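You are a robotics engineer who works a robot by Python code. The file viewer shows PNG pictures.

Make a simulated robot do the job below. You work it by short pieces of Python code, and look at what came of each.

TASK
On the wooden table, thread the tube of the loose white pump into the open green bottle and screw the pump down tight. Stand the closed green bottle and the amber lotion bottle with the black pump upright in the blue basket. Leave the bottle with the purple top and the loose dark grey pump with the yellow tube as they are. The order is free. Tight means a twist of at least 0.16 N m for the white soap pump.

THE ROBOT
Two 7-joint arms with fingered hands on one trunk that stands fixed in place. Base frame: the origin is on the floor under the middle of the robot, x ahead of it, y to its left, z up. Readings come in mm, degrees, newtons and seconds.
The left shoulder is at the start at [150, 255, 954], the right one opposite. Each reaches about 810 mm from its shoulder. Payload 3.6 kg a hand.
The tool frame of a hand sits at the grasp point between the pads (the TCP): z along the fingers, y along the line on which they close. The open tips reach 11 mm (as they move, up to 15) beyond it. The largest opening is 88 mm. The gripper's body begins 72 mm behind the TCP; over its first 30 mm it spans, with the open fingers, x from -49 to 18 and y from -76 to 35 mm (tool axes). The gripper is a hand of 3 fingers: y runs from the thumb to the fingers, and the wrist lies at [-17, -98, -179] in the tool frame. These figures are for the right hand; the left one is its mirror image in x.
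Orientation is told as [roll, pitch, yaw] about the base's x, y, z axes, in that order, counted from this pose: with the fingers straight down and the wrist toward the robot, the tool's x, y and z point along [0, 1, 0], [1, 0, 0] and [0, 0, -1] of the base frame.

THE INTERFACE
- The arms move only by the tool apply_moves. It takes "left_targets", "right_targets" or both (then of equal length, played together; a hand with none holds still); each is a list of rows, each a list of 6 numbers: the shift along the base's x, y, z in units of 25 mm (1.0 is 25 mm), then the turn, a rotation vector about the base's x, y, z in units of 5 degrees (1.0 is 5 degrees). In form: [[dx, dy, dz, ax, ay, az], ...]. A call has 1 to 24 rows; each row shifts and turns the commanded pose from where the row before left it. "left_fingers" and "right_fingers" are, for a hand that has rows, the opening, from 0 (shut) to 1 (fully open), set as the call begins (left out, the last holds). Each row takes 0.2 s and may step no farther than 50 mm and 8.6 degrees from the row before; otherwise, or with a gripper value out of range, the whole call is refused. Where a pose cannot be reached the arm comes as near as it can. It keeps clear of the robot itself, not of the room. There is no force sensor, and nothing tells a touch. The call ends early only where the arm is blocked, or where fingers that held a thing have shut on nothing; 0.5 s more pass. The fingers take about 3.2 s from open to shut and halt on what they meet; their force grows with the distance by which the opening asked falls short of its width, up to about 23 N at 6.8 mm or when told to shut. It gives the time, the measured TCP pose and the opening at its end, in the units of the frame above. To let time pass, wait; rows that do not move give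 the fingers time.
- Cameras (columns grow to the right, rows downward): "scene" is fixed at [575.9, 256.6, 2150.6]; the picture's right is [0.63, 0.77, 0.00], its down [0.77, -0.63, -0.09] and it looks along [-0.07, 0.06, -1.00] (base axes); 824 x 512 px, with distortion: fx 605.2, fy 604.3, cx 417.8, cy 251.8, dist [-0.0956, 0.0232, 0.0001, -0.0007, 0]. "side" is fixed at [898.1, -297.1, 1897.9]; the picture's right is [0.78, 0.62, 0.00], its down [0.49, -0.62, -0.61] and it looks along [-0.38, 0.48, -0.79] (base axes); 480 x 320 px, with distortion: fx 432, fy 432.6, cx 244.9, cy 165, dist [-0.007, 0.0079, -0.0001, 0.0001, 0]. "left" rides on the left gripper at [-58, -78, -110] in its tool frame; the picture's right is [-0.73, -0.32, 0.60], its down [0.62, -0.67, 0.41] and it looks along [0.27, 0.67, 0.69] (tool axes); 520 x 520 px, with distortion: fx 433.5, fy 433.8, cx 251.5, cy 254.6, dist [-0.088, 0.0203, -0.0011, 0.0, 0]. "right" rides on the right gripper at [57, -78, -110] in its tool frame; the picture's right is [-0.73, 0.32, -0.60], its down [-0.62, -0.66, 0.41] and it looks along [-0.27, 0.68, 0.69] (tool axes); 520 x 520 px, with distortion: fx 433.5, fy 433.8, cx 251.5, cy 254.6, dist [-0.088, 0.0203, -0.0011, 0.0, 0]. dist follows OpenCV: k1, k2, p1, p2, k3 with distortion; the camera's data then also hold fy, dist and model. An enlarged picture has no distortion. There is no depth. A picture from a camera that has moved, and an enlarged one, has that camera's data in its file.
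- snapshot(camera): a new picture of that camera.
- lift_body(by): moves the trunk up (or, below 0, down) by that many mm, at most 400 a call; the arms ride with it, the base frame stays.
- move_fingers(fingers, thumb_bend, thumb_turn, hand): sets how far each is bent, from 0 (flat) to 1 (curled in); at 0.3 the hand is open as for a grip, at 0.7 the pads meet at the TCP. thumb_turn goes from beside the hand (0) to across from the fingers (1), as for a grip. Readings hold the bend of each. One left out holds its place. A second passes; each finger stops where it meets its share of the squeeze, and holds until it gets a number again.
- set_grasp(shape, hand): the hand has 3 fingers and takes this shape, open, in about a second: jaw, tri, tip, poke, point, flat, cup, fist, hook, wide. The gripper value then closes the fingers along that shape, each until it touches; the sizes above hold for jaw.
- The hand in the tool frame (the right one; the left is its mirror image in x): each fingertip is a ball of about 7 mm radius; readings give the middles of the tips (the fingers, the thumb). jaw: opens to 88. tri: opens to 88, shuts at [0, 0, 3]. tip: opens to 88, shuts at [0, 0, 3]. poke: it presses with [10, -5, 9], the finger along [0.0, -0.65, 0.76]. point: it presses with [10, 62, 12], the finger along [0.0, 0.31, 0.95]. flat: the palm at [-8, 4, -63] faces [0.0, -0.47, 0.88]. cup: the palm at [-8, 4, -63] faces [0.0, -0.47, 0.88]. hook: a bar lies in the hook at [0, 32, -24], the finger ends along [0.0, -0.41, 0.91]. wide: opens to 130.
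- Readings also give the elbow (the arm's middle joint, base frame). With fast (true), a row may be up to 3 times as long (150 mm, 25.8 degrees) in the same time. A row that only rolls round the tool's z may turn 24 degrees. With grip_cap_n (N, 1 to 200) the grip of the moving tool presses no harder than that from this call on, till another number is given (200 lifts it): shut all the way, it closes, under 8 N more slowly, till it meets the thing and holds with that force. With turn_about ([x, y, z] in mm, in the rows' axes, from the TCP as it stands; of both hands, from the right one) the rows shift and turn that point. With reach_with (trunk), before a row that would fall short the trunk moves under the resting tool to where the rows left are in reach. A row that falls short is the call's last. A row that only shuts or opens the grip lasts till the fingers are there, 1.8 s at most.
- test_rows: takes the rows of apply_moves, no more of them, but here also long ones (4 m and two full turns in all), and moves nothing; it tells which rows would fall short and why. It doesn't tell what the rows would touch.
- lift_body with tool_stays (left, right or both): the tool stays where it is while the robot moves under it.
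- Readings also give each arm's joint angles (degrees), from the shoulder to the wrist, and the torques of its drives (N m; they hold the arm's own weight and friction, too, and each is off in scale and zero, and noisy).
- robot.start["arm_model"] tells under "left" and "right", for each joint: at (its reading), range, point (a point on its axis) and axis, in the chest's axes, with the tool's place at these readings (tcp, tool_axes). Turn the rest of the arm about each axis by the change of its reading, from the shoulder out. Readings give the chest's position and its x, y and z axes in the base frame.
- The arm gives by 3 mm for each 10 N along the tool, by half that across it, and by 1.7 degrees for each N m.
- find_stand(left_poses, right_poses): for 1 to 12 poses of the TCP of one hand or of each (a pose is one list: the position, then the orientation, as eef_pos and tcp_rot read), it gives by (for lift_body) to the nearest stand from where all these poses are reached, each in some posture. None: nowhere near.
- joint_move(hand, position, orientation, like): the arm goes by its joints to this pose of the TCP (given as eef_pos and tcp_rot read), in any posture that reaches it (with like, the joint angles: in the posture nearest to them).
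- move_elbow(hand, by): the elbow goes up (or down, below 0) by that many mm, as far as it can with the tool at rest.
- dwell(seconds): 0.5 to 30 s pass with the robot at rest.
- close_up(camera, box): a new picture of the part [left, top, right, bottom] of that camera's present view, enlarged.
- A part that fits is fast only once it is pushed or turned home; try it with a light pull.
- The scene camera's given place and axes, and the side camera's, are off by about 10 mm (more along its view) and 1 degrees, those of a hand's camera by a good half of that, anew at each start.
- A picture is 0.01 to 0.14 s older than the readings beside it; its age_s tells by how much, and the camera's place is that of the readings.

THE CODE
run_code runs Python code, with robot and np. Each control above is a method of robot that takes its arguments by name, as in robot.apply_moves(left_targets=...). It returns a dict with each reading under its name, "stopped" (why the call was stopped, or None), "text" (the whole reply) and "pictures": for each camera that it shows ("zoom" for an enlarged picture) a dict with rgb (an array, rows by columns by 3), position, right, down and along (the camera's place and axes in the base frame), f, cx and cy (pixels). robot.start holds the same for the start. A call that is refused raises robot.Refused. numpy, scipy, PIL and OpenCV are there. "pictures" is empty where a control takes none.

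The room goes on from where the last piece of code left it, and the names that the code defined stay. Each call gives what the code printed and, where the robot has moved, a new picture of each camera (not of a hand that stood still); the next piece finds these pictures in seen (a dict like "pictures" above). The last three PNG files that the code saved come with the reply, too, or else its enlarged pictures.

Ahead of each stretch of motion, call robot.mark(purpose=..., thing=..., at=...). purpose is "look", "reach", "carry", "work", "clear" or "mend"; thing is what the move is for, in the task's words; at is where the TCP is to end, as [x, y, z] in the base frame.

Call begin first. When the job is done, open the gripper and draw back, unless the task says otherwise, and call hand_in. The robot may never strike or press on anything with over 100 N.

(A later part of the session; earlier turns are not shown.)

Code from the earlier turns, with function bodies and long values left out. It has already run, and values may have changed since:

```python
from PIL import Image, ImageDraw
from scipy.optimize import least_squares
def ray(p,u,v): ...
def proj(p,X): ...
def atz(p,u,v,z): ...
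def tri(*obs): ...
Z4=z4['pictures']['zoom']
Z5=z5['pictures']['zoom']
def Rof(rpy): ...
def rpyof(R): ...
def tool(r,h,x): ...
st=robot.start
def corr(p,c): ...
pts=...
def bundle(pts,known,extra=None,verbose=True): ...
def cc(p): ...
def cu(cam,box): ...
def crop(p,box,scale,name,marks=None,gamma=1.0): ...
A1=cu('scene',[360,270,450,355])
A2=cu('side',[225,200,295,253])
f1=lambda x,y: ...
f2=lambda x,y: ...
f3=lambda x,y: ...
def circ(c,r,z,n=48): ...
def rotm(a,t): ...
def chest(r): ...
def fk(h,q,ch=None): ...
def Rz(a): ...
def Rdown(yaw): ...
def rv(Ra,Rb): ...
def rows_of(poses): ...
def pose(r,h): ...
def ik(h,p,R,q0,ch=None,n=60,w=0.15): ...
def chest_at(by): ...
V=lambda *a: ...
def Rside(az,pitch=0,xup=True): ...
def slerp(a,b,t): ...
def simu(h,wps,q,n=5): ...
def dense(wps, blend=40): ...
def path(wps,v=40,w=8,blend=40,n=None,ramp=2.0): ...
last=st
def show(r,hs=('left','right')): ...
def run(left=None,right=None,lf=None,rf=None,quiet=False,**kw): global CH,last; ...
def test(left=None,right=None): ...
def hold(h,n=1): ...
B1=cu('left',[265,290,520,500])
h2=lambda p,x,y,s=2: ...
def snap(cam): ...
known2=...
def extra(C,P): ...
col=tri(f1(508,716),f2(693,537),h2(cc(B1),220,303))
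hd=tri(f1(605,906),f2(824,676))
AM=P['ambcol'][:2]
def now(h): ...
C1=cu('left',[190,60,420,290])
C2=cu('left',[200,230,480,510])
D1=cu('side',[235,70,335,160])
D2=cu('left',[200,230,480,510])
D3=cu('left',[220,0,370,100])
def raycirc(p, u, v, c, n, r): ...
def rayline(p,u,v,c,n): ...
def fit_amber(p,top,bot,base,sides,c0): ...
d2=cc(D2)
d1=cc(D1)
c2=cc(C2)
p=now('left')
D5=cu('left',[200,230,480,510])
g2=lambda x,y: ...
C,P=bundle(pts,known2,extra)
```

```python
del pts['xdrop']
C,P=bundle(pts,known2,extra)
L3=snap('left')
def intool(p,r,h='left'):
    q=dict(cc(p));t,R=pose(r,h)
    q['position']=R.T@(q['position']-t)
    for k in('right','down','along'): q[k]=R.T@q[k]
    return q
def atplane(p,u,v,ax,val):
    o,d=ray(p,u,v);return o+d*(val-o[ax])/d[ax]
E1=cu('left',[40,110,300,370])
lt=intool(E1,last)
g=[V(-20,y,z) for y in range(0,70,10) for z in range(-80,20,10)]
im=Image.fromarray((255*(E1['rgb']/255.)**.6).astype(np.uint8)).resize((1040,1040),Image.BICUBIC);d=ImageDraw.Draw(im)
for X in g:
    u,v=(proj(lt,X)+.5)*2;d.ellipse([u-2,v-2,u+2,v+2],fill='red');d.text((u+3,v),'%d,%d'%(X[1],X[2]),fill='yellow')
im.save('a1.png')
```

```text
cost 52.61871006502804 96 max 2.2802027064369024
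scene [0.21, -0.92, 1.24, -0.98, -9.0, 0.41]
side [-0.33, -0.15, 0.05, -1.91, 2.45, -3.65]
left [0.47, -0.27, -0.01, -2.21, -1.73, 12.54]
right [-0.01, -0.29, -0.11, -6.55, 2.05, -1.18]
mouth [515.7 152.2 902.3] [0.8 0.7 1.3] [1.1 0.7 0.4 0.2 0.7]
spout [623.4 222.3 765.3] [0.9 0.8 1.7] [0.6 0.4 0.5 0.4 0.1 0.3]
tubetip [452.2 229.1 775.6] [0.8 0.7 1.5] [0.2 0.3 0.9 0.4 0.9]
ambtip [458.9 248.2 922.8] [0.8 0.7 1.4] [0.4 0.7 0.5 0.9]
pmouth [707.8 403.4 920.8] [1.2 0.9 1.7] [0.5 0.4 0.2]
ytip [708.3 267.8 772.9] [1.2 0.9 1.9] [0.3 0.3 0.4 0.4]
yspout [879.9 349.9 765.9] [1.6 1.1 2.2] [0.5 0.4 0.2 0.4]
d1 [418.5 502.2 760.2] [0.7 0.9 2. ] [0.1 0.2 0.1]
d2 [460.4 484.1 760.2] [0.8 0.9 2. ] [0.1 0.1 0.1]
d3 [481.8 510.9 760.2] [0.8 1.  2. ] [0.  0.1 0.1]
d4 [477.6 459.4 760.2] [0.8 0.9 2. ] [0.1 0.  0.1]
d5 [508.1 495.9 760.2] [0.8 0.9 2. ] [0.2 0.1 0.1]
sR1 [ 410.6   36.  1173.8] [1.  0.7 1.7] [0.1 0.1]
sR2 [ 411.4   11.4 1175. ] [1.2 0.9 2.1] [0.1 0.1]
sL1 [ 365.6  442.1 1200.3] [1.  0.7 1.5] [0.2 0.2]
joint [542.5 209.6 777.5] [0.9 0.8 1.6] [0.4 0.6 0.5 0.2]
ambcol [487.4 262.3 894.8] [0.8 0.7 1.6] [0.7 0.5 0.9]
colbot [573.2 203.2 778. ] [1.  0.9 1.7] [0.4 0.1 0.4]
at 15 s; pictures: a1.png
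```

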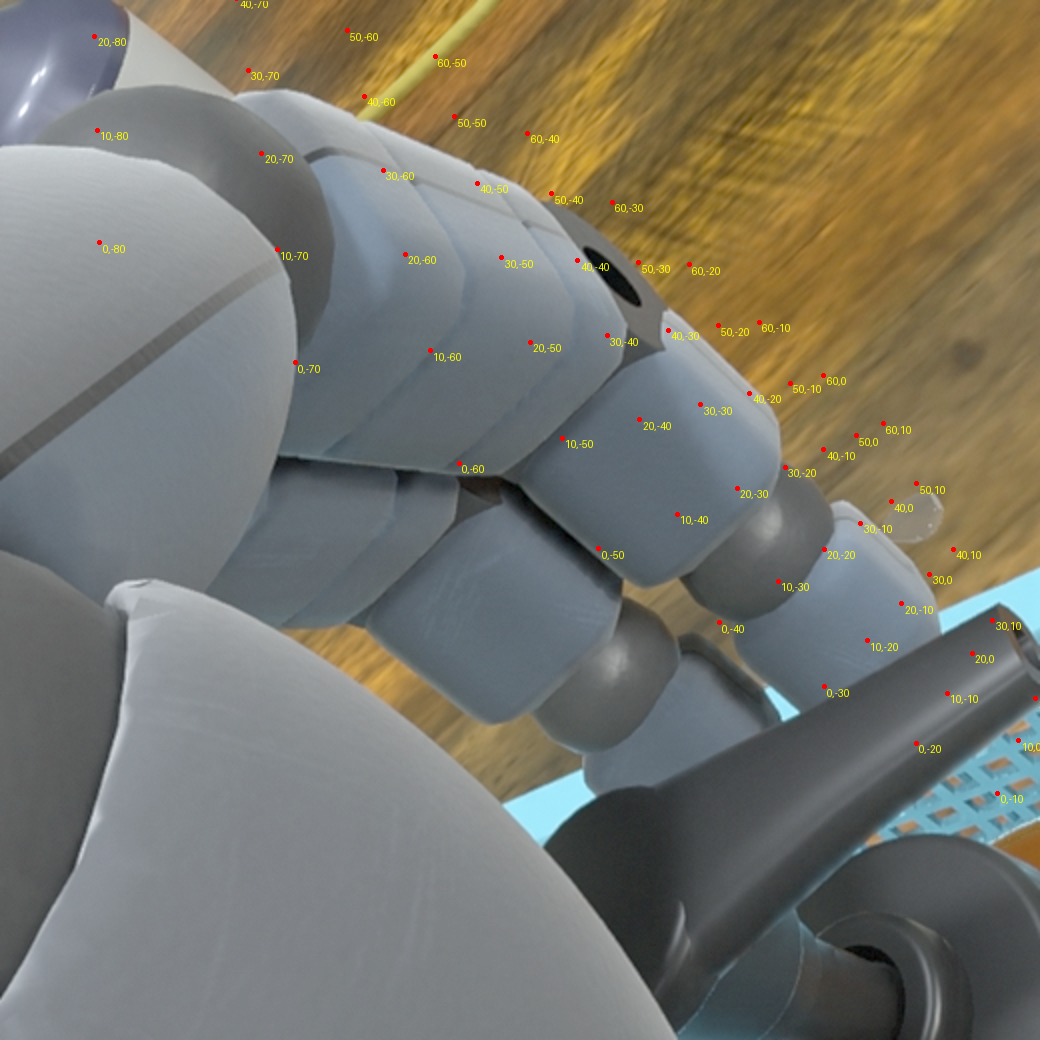

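```python
a1=cc(A1);a2=cc(A2)
col=tri(f1(508,716),f2(693,537),h2(cc(B1),220,303))[0];hd=tri(f1(605,906),f2(824,676))[0]
ax=(hd-P['joint']);ax/=np.linalg.norm(ax);print(col,np.round(ax,3).tolist(),np.degrees(np.arctan2(ax[1],ax[0])),P['colbot']+8.5*ax)
G=P['mouth'][:2];MZ=P['mouth'][2]
COL=V(581.3,201.2,777.8)
Rg=Rdown(-101.5)
Rg=rotm(Rg[:,0],np.radians(-8))@Rg
print('tool z',np.round(Rg[:,2],2).tolist(),'wrist',Rg@V(17,-98,-179))
pg=COL-Rg@V(0,0.5,2.0)
print('PIP corner to bottle',np.linalg.norm((pg+Rg@V(-20.5,52,-35))[:2]-G)-32,'thumb bottom',(pg+Rg@V(0,-31,2.2))[2]-8)
p=now('left')
WL=[p,(p[0]+V(0,0,95),p[1]),(pg+V(0,14,190),Rg),(pg+V(0,3,62),Rg)]
PL=path(WL,v=40,blend=[40,70])
RR=Rside(110,5);gr=V(*G,825)+RR[:,2]*6
pre=gr-RR[:,2]*85
WR=[now('right'),(pre-RR[:,2]*35+V(0,0,40),Rside(110,14)),(pre,RR)]
PR=path(WR,n=len(PL)-1,blend=45)
print(len(PL),pre);test(left=PL,right=PR)
test(right=WR+[(gr,RR)])
simu('right',WR+[(gr,RR)],last['right_joint angles'],8)
for q in PR[::2]: print(q[0],[round(np.linalg.norm((q[0]+q[1]@V(*t))[:2]-G)) for t in [(0,55,3),(0,-55,3)]],(q[0]+q[1]@V(-49,0,-90)))
```

```text
[581.  201.  777.1] [0.973, -0.228, 0.017] -13.197844653468444 [581.5 201.2 778.1]
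tool z [-0.03, -0.14, -0.99] wrist [ 41.  116.1 163.6]
PIP corner to bottle 5.323046620494267 thumb bottom 765.2179937060096
19 [542.6  78.2 831.9]
every row is in reach
left fingertips at the last pose, as now bent (base frame): [[565.0, 174.0, 842.0], [585.0, 170.0, 842.0], [588.0, 237.0, 835.0]]
right fingertips at the last pose, as now bent (base frame): [[588.0, 98.0, 843.0], [589.0, 97.0, 823.0], [493.0, 61.0, 834.0]]
every row is in reach
right fingertips at the last pose, as now bent (base frame): [[559.0, 178.0, 836.0], [560.0, 177.0, 816.0], [464.0, 141.0, 826.0]]
[554.5  45.5 874.9] [76.  0. 20.] q [  90.1   36.5  -75.7  110.6 -100.9   18.7 -101.7] err 0.0 elbow [ 404.  -416.8  871.3] wrist [ 523.3 -155.   901.9]
[542.6  78.2 831.9] [85.  0. 20.] q [  77.3   30.3  -73.3  106.9 -106.2   11.  -103.6] err 0.0 elbow [ 393.3 -387.2  809.6] wrist [ 512.1 -124.1  830.7]
[513.6 157.8 824.5] [85.  0. 20.] q [  61.    11.6  -58.6  104.2 -127.1   27.1 -101.1] err 0.0 elbow [ 365.7 -292.4  731.1] wrist [483.2 -44.5 823.3]
[ 411.7   37.7 1074.8] [124, 196] [ 411.9  -11.3 1164.8]
[ 421.7   38.2 1060.8] [119, 188] [ 424.5  -18.8 1145.9]
[ 441.7   39.3 1032.8] [110, 173] [ 449.7  -32.1 1105.8]
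[ 461.8   40.4 1004.7] [104, 160] [ 475.1  -42.7 1063.2]
[481.8  41.5 976.7] [101, 148] [ 500.3  -50.2 1018.5]
[501.8  42.6 948.7] [103, 138] [525.3 -54.3 972.4]
[521.8  43.7 920.6] [108, 130] [549.8 -54.8 925.5]
[540.1  46.8 891.3] [114, 123] [571.7 -49.6 877.1]
[547.2  62.6 853.8] [107, 108] [580.2 -28.7 820.8]
[542.6  78.2 831.9] [94, 94] [574.7 -10.  790.9]
at 15 s; pictures: scene, side
```

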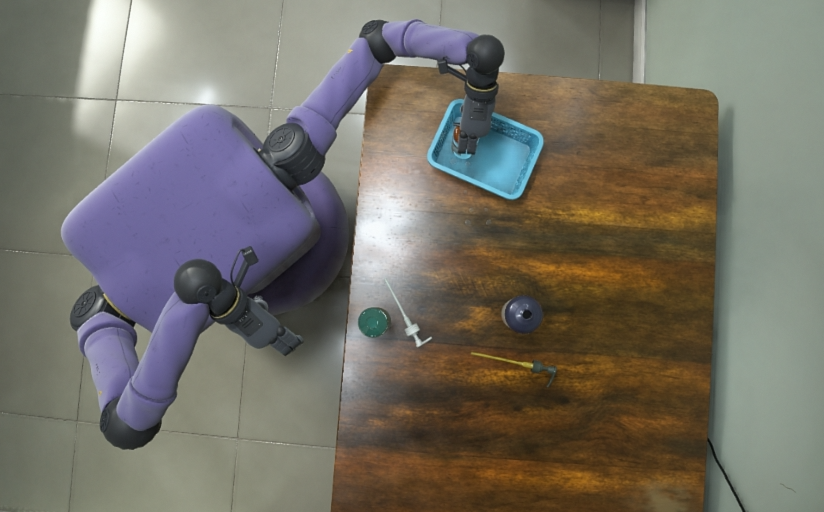

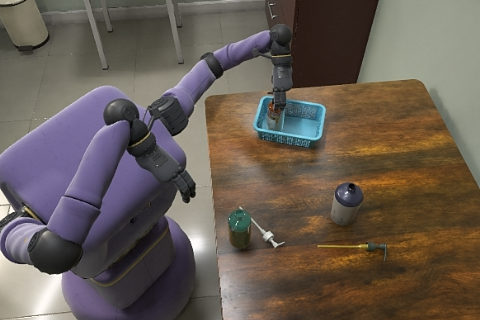

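```python
robot.mark(purpose='reach',thing='loose white pump',at=[float(x) for x in pg])
r=run(left=PL,right=PR)
r4=last
F1=cu('left',[220,230,500,510]);F2=cu('side',[225,195,305,255])
```

```text
t 19.9 stopped None chest [135.8, 0.4, 958.2]
  left [580.9, 205.3, 842.0] [-0.4, -8.0, -101.4] w 50.1 | off [-0.6  0.3  0.3] [0.1 0.4 0. ]
     q [-57.1, 130.9, 80.5, 87.1, 140.3, -72.9, -70.4] tau [12.31, 0.94, 5.91, -0.24, 0.43, -0.03, 0.24] tips [[-10.0, 32.8, 3.8], [10.0, 32.6, 3.1], [0.1, -33.9, 2.2]]
  right [540.4, 76.8, 832.7] [84.8, 0.0, 20.0] w 87.8 | off [-2.2 -1.4  0.8] [-0.2 -0.1  0. ]
     q [75.2, 30.1, -70.3, 108.9, -111.4, 13.8, -99.8] tau [11.83, -0.03, 6.16, 2.62, 0.01, -0.75, 0.05] tips [[10.2, 51.1, 3.4], [-10.3, 51.6, 3.5], [-0.5, -51.5, 1.3]]
at 20 s; pictures: scene, right, left, side, 142_zoom.png, 143_zoom.png
```

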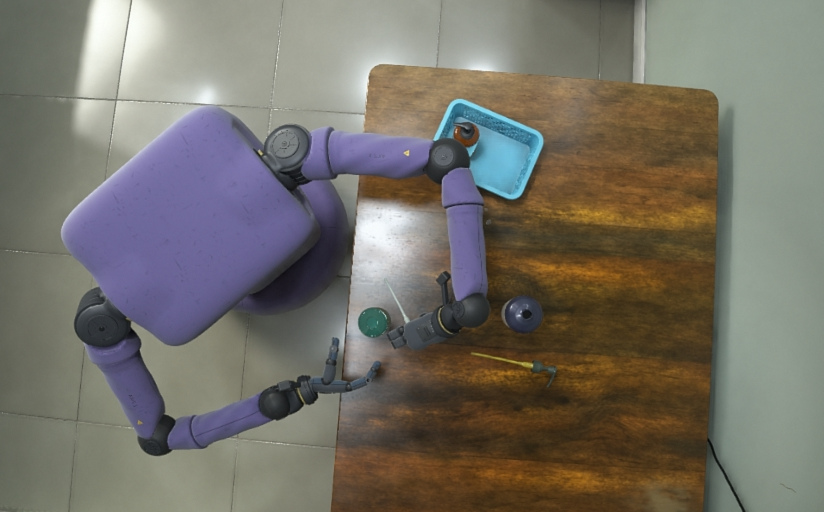

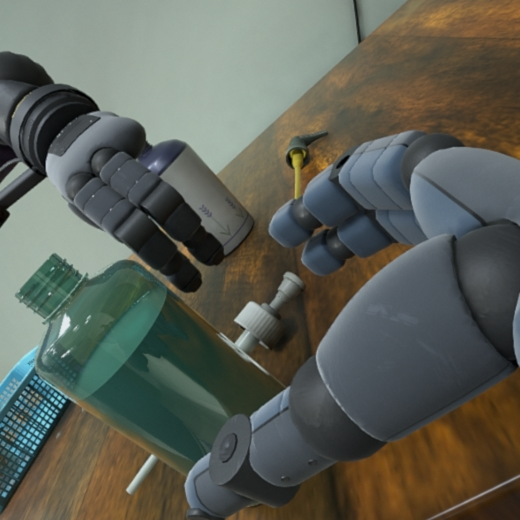

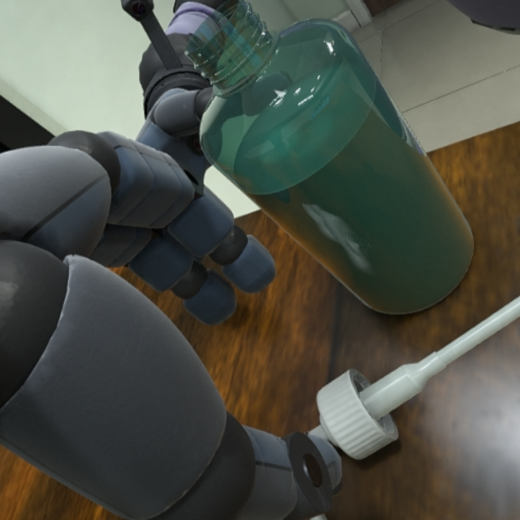

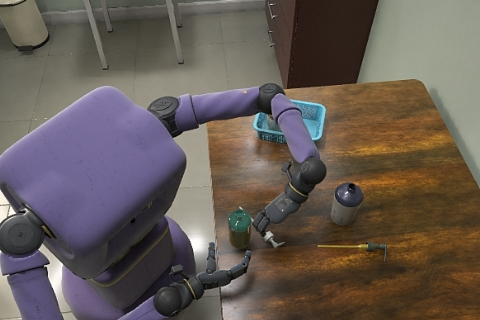

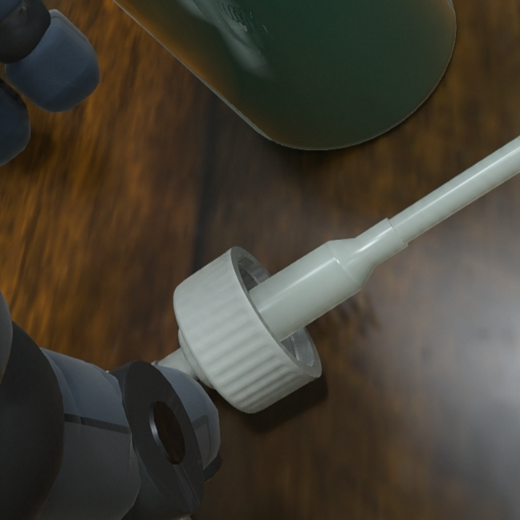

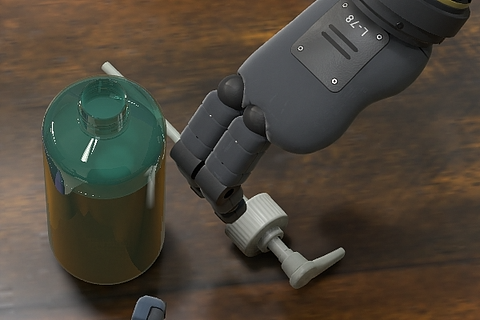

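```python
F3=cu('right',[150,210,320,380]);F4=cu('right',[0,230,120,350]);F5=cu('left',[170,0,310,140])
def ring(c,n,r,k=36):
    n=n/np.linalg.norm(n);a=np.cross(n,[0.3,0.5,.8]);a/=np.linalg.norm(a);b=np.cross(n,a);t=np.linspace(0,2*np.pi,k,endpoint=False)
    return c+r*(np.outer(np.cos(t),a)+np.outer(np.sin(t),b))
m=np.vstack([ring(COL-8.5*ax,ax,15.5),ring(COL+8.5*ax,ax,15),ring(P['joint'],ax,3.4,12),[hd],[tool(last,'left',f) for f in last['left_fingertips']]])
crop(F1,(120,160,460,440),3,'a1.png',proj(cc(F1),m),.8);crop(F3,(0,0,520,520),2,'a2.png',proj(cc(F3),m),.6)
mk=np.vstack([circ(G,11.7,MZ,24),circ(G,13.5,MZ-16,24),circ(G,32,MZ-30)])
crop(F4,(0,0,520,520),1.5,'b1.png',proj(cc(F4),mk),.7);crop(F5,(0,0,520,520),1.5,'b2.png',proj(cc(F5),mk),.7)
def hcat(names,out):
    ims=[Image.open(n).convert('RGB') for n in names];W=sum(i.width for i in ims);H=max(i.height for i in ims)
    o=Image.new('RGB',(W,H));x=0
    for i in ims:o.paste(i,(x,0));x+=i.width
    import os
    for n in names: os.remove(n)
    o.save(out)
hcat(['b1.png','b2.png'],'a3.png')
```

```text
at 20 s; pictures: a1.png, a2.png, a3.png
```

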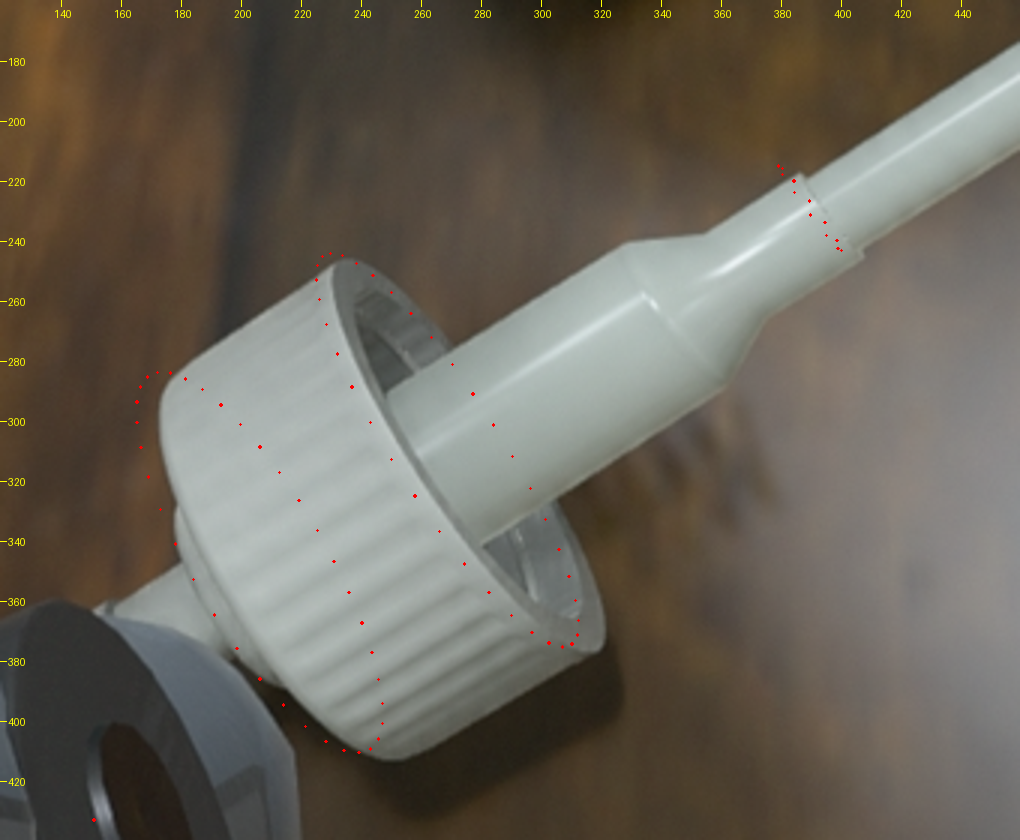

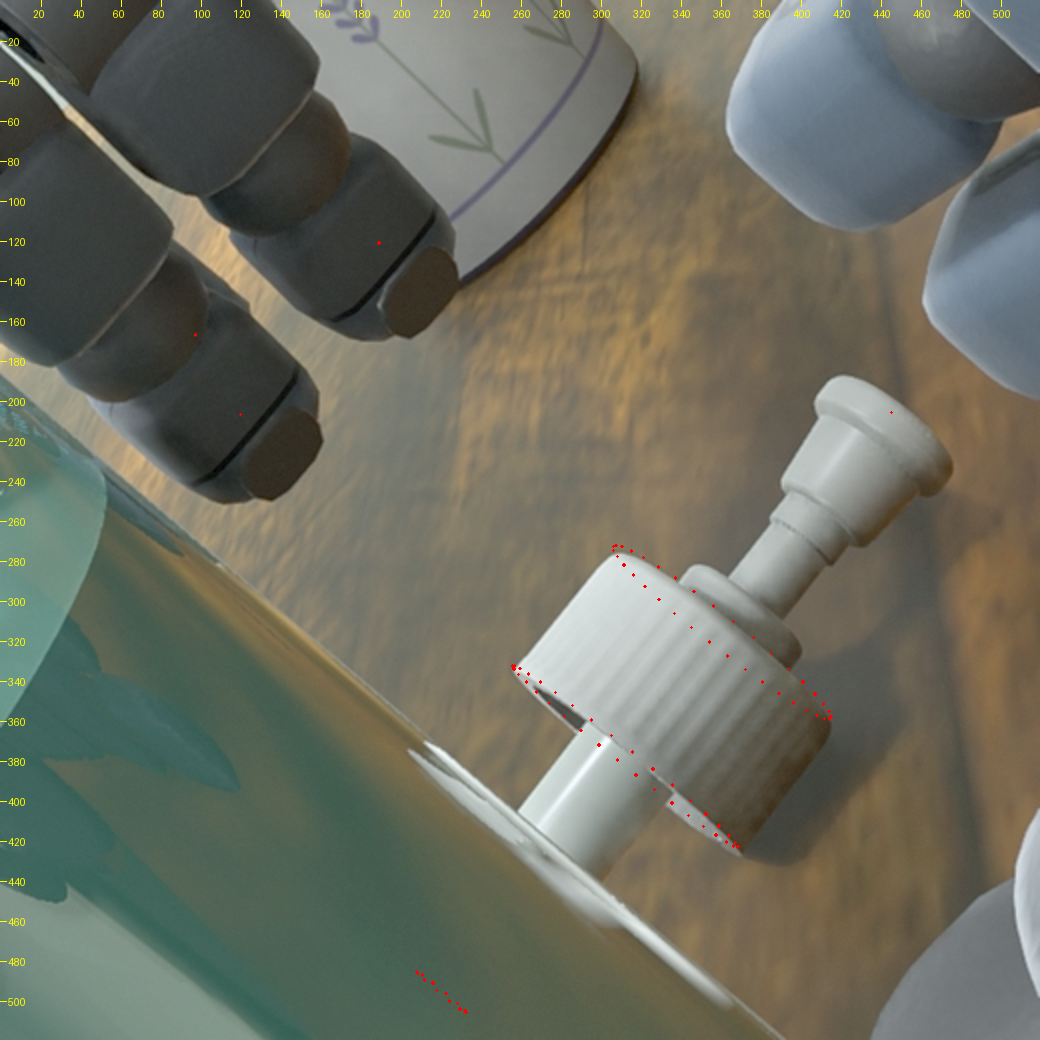

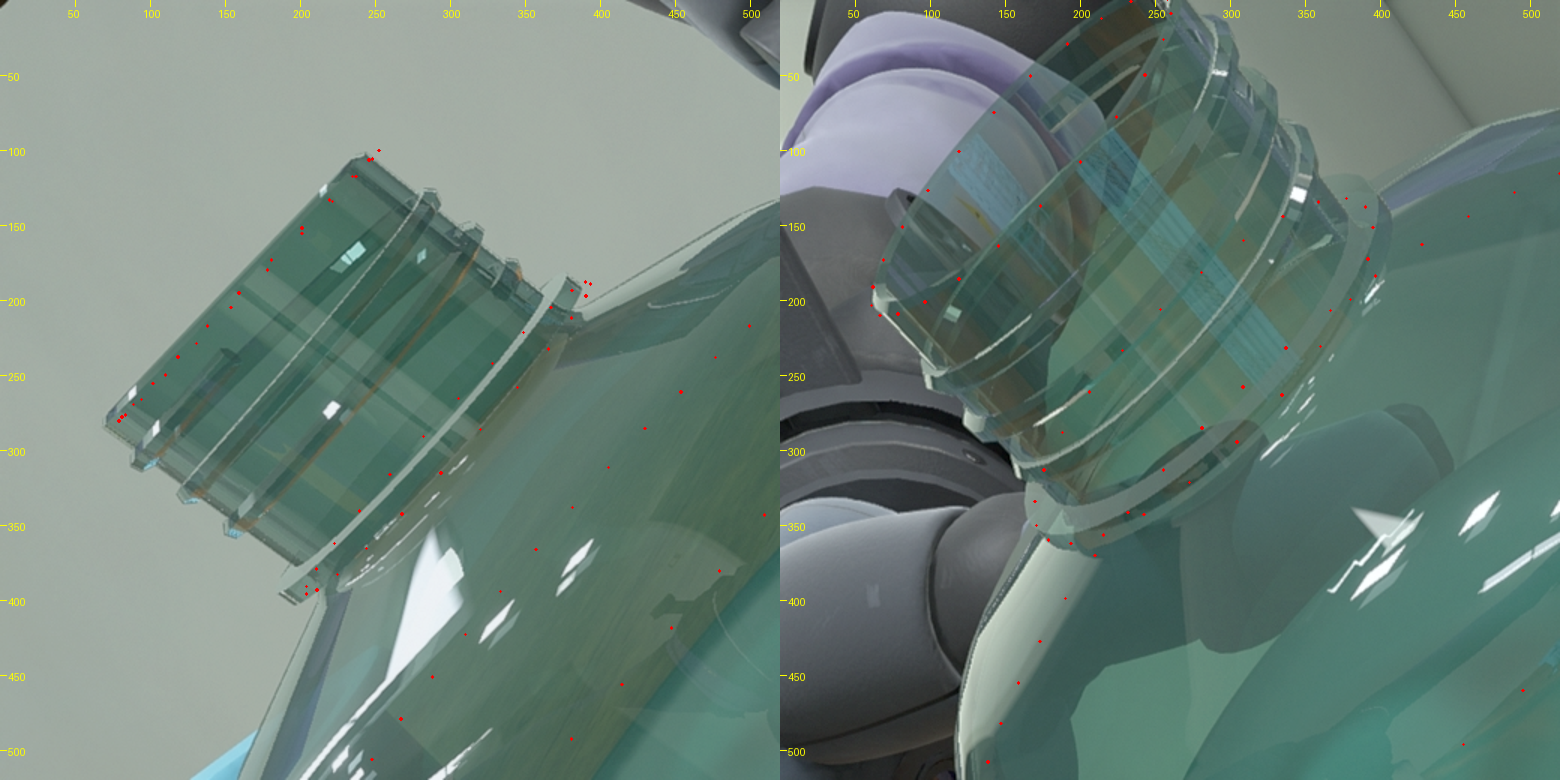

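```python
r=run(left=path([now('left'),(pg+V(0,0,-0.3),Rg)],v=18),lf=0.53)
G1=cu('right',[200,260,320,380]);G2=cu('left',[180,230,400,450]);G3=cu('side',[225,195,305,255])
m=np.vstack([ring(COL-8.5*ax,ax,15.5),ring(COL+8.5*ax,ax,15),ring(P['joint'],ax,3.4,12),[hd],[tool(last,'left',f) for f in last['left_fingertips']]])
crop(G1,(0,0,520,520),2,'a1.png',proj(cc(G1),m),.55);crop(G2,(0,0,520,520),2,'a2.png',proj(cc(G2),m),.7)
t,R=now('left');print('collar in tool',R.T@(COL-t))
```

```text
t 21.3 stopped None chest [135.9, 0.4, 958.2]
  left [581.4, 200.2, 778.8] [-0.1, -8.3, -101.5] w 46.0 | off [-0.1 -1.8 -0.6] [-0.3  0.2 -0. ]
     q [-60.5, 131.5, 74.3, 87.8, 140.9, -65.6, -76.9] tau [12.24, 0.38, 5.99, -0.42, 0.41, -0.01, 0.24] tips [[-10.1, 30.0, 3.9], [10.0, 30.3, 2.7], [0.1, -31.4, 2.9]]
collar in tool [-0.3 -1.1  0.9]
at 21 s; pictures: scene, left, side, a1.png, a2.png
```

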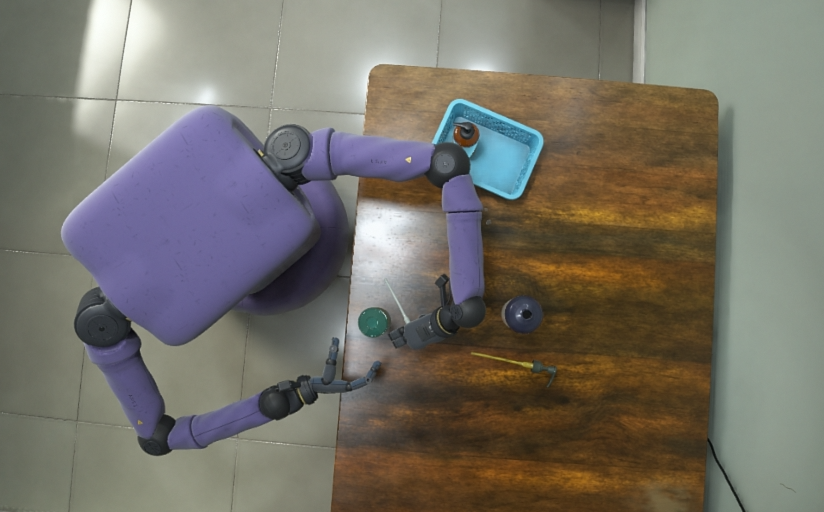

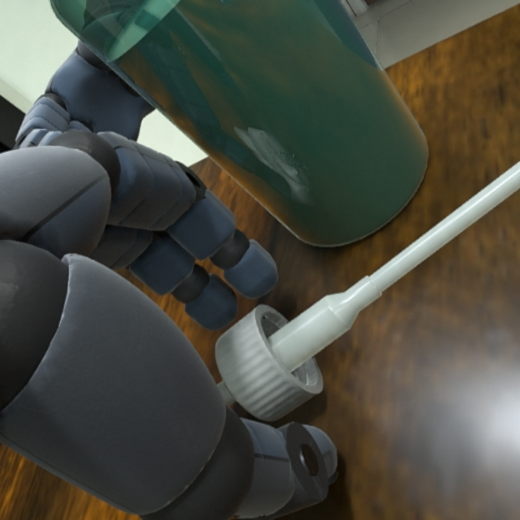

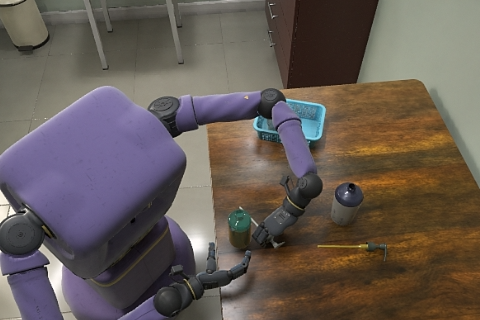

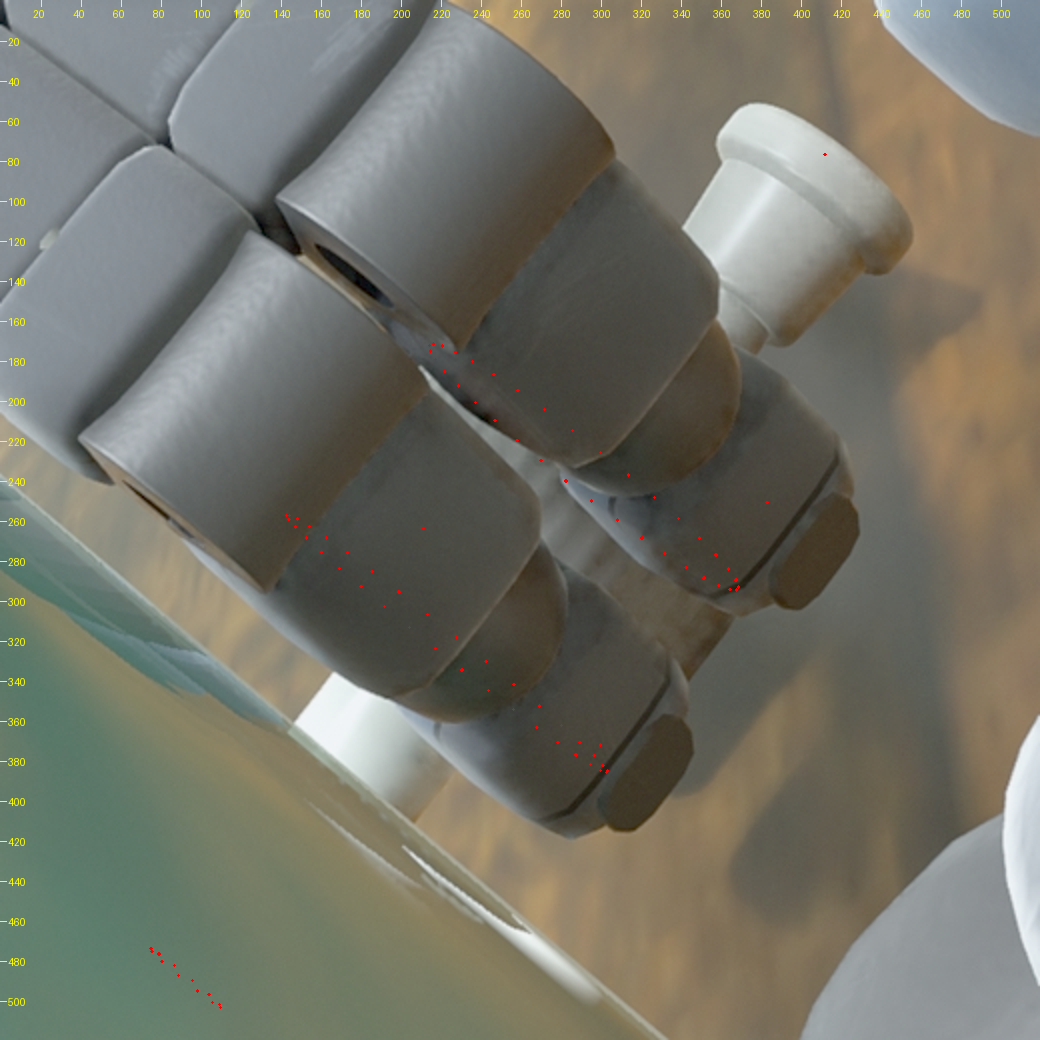

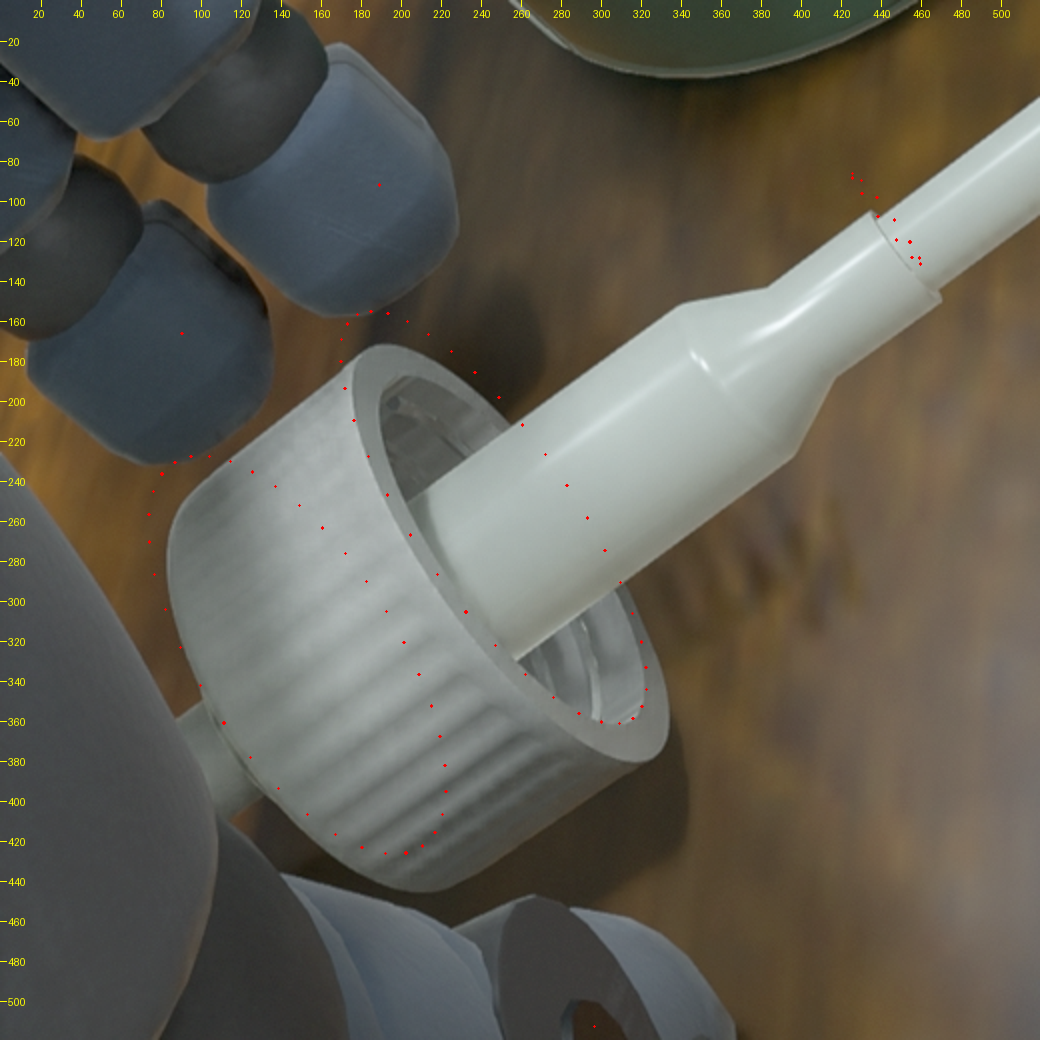

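```python
t,R=now('left')
gl=cc(G2)
rim=[(385,344),(352,385),(372,490),(440,620),(520,710),(590,757),(630,762),(669,712),(650,630),(500,412),(440,363)]
def fitrim(p,rim,c0,n,r=None):
    s=least_squares(lambda x:[raycirc(p,u/2-.5,v/2-.5,x[:3],n,r) for u,v in rim],list(c0));return s.x,s.fun
for rr in (15.3,15.6,15.9):
    x,f=fitrim(gl,rim,COL-8.5*ax,ax,rr);print(rr,x+8.5*ax,R.T@(x+8.5*ax-t),np.round(f,1))
u,v=proj(gl,x)
X=tri((gl,u,v),h2(cc(F3),627,762));print(X,X[0]+8.5*ax,R.T@(X[0]+8.5*ax-t))
X=tri((gl,u,v),(cc(F1),275.5,311.5));print(X,X[0]+8.5*ax,R.T@(X[0]+8.5*ax-t))
for f,o in zip(last['left_fingertips'],[(645,773),(815,552)]):
    e=tool(last,'left',V(*f)+7*V(0,-.45,.89));print((proj(cc(G1),e)+.5)*2,o)
q=intool(G1,last);print(atplane(q,645/2,773/2,1,27),atplane(q,815/2,552/2,1,27))
b=Rof(st['left_tcp_rot']).T@(P['sL1']-st['left_eef_pos']);print(b)
crop(G3,(100,40,400,320),3.5,'a1.png',proj(cc(G3),[tool(last,'left',b),P['spout'],P['mouth'],hd]),.7)
G4=cu('scene',[365,285,475,370])
crop(G4,(200,100,600,460),2.6,'a2.png',proj(cc(G4),[tool(last,'left',b),P['spout'],P['mouth'],hd]),.7)
```

```text
15.3 [580.7 208.9 782.5] [-2.5 -7.7 -4.9] [-0.5 -0.4  0.3  1.   0.3 -0.5 -1.1 -0.1  0.9  0.1 -0.2]
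15.6 [581.1 207.2 780.7] [-1.7 -6.5 -2.9] [-0.5 -0.4  0.3  1.   0.3 -0.6 -1.1 -0.1  0.9  0.1 -0.2]
15.9 [581.6 205.6 779. ] [-0.9 -5.3 -1. ] [-0.5 -0.4  0.3  1.   0.3 -0.6 -1.1 -0.1  0.9  0.1 -0.2]
(array([573.7, 205.2, 776.1]), array([0.4, 0.4])) [582.  203.3 776.2] [-0.  -3.5  2.1]
(array([573.7, 203.8, 774.9]), array([0.7, 0.7])) [582.  201.9 775.1] [ 0.2 -2.3  3.4]
[650.  793.7] (645, 773)
[813.  554.5] (815, 552)
[-9.3 27.   9. ] [10.3 27.   9.1]
[  1.9  -1.3 -98.2]
at 21 s; pictures: a1.png, a2.png
```

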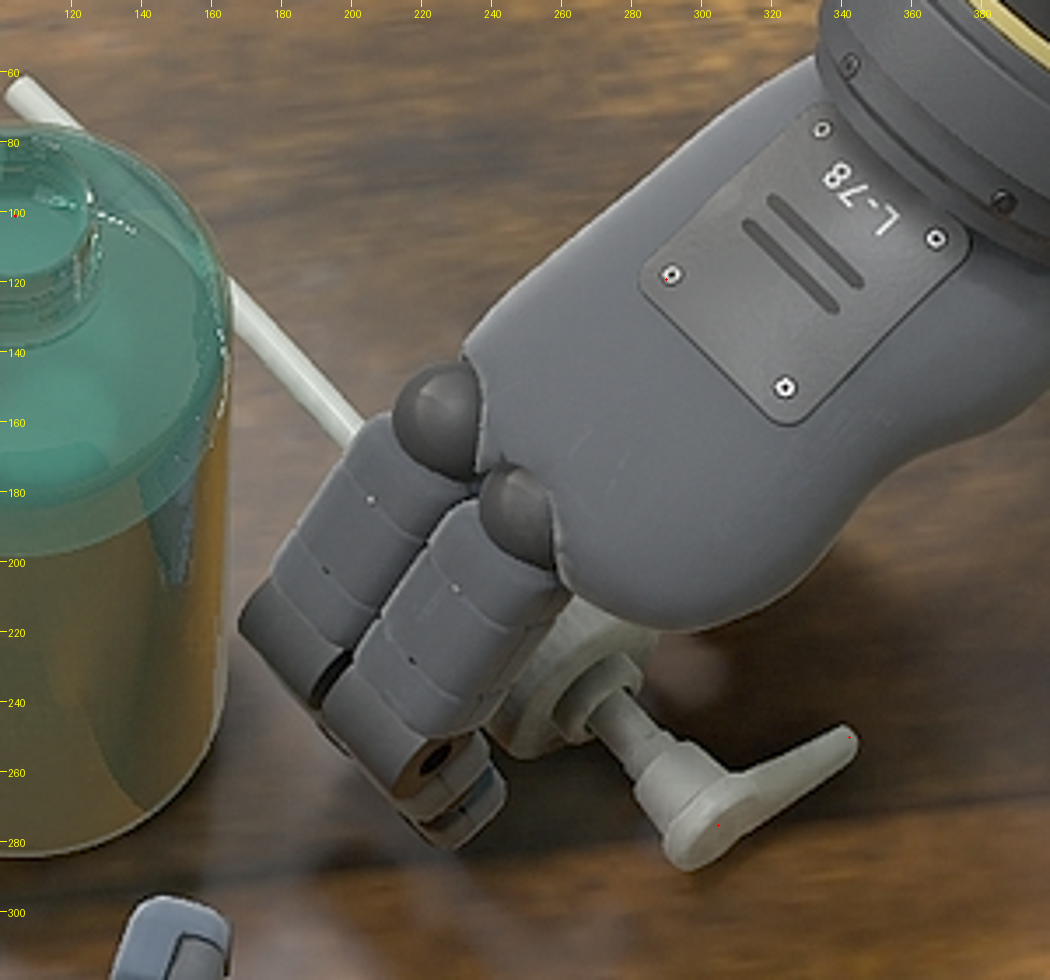

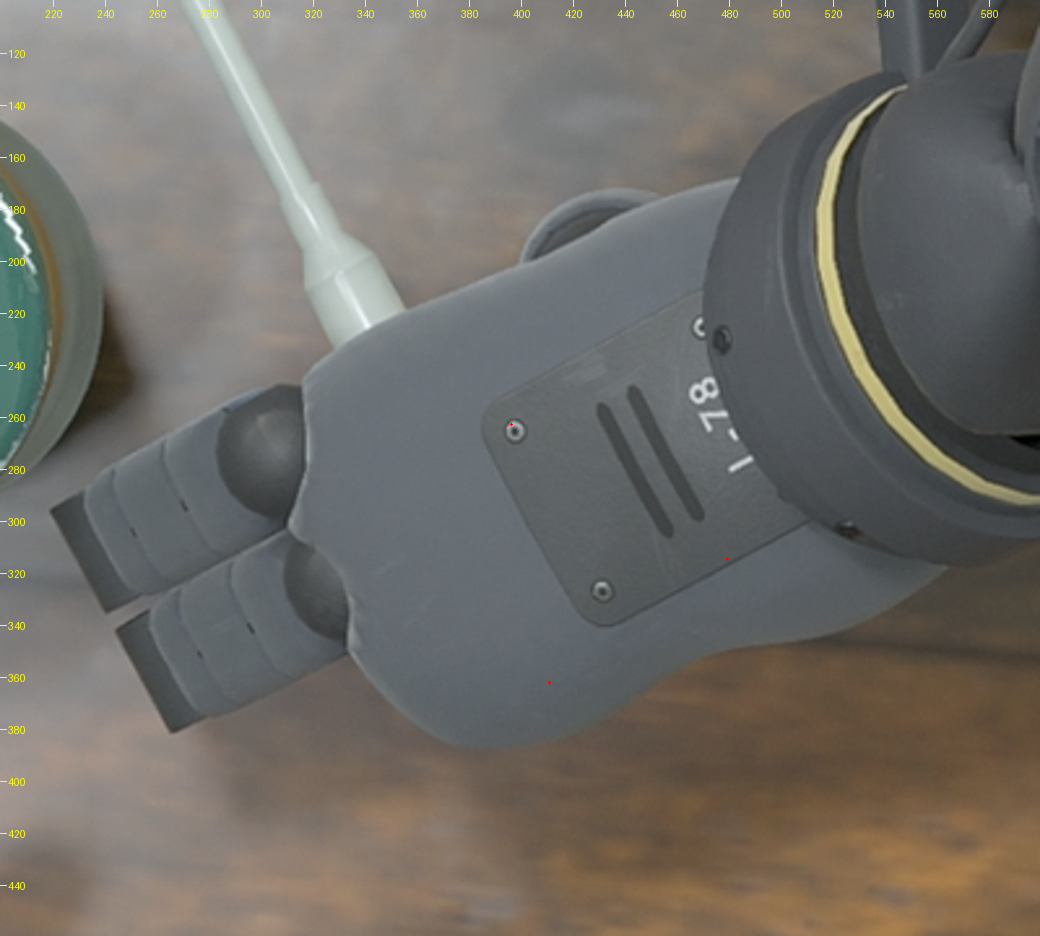

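```python
p=now('left');q=(p[0]+V(0,1.5,-1.0),p[1])
r=run(left=[p,q,q,q,q,q,q],lf=0.0)
H1=cu('left',[180,230,400,450]);H2=cu('right',[200,260,320,380]);H3=cu('side',[225,195,305,255])
```

```text
t 23.0 stopped None chest [135.8, 0.4, 958.2]
  left [581.4, 202.6, 778.6] [-0.1, -8.3, -101.5] w 21.5 | off [0.  0.9 0.8] [0. 0. 0.]
     q [-60.6, 131.2, 74.2, 87.9, 140.9, -65.6, -77.1] tau [12.53, -0.3, 5.84, -0.12, 0.37, -0.11, 0.27] tips [[-9.0, 17.4, 3.1], [9.6, 18.1, 3.0], [0.2, -21.1, 2.4]]
at 23 s; pictures: scene, left, side, 155_zoom.png, 156_zoom.png, 157_zoom.png
```

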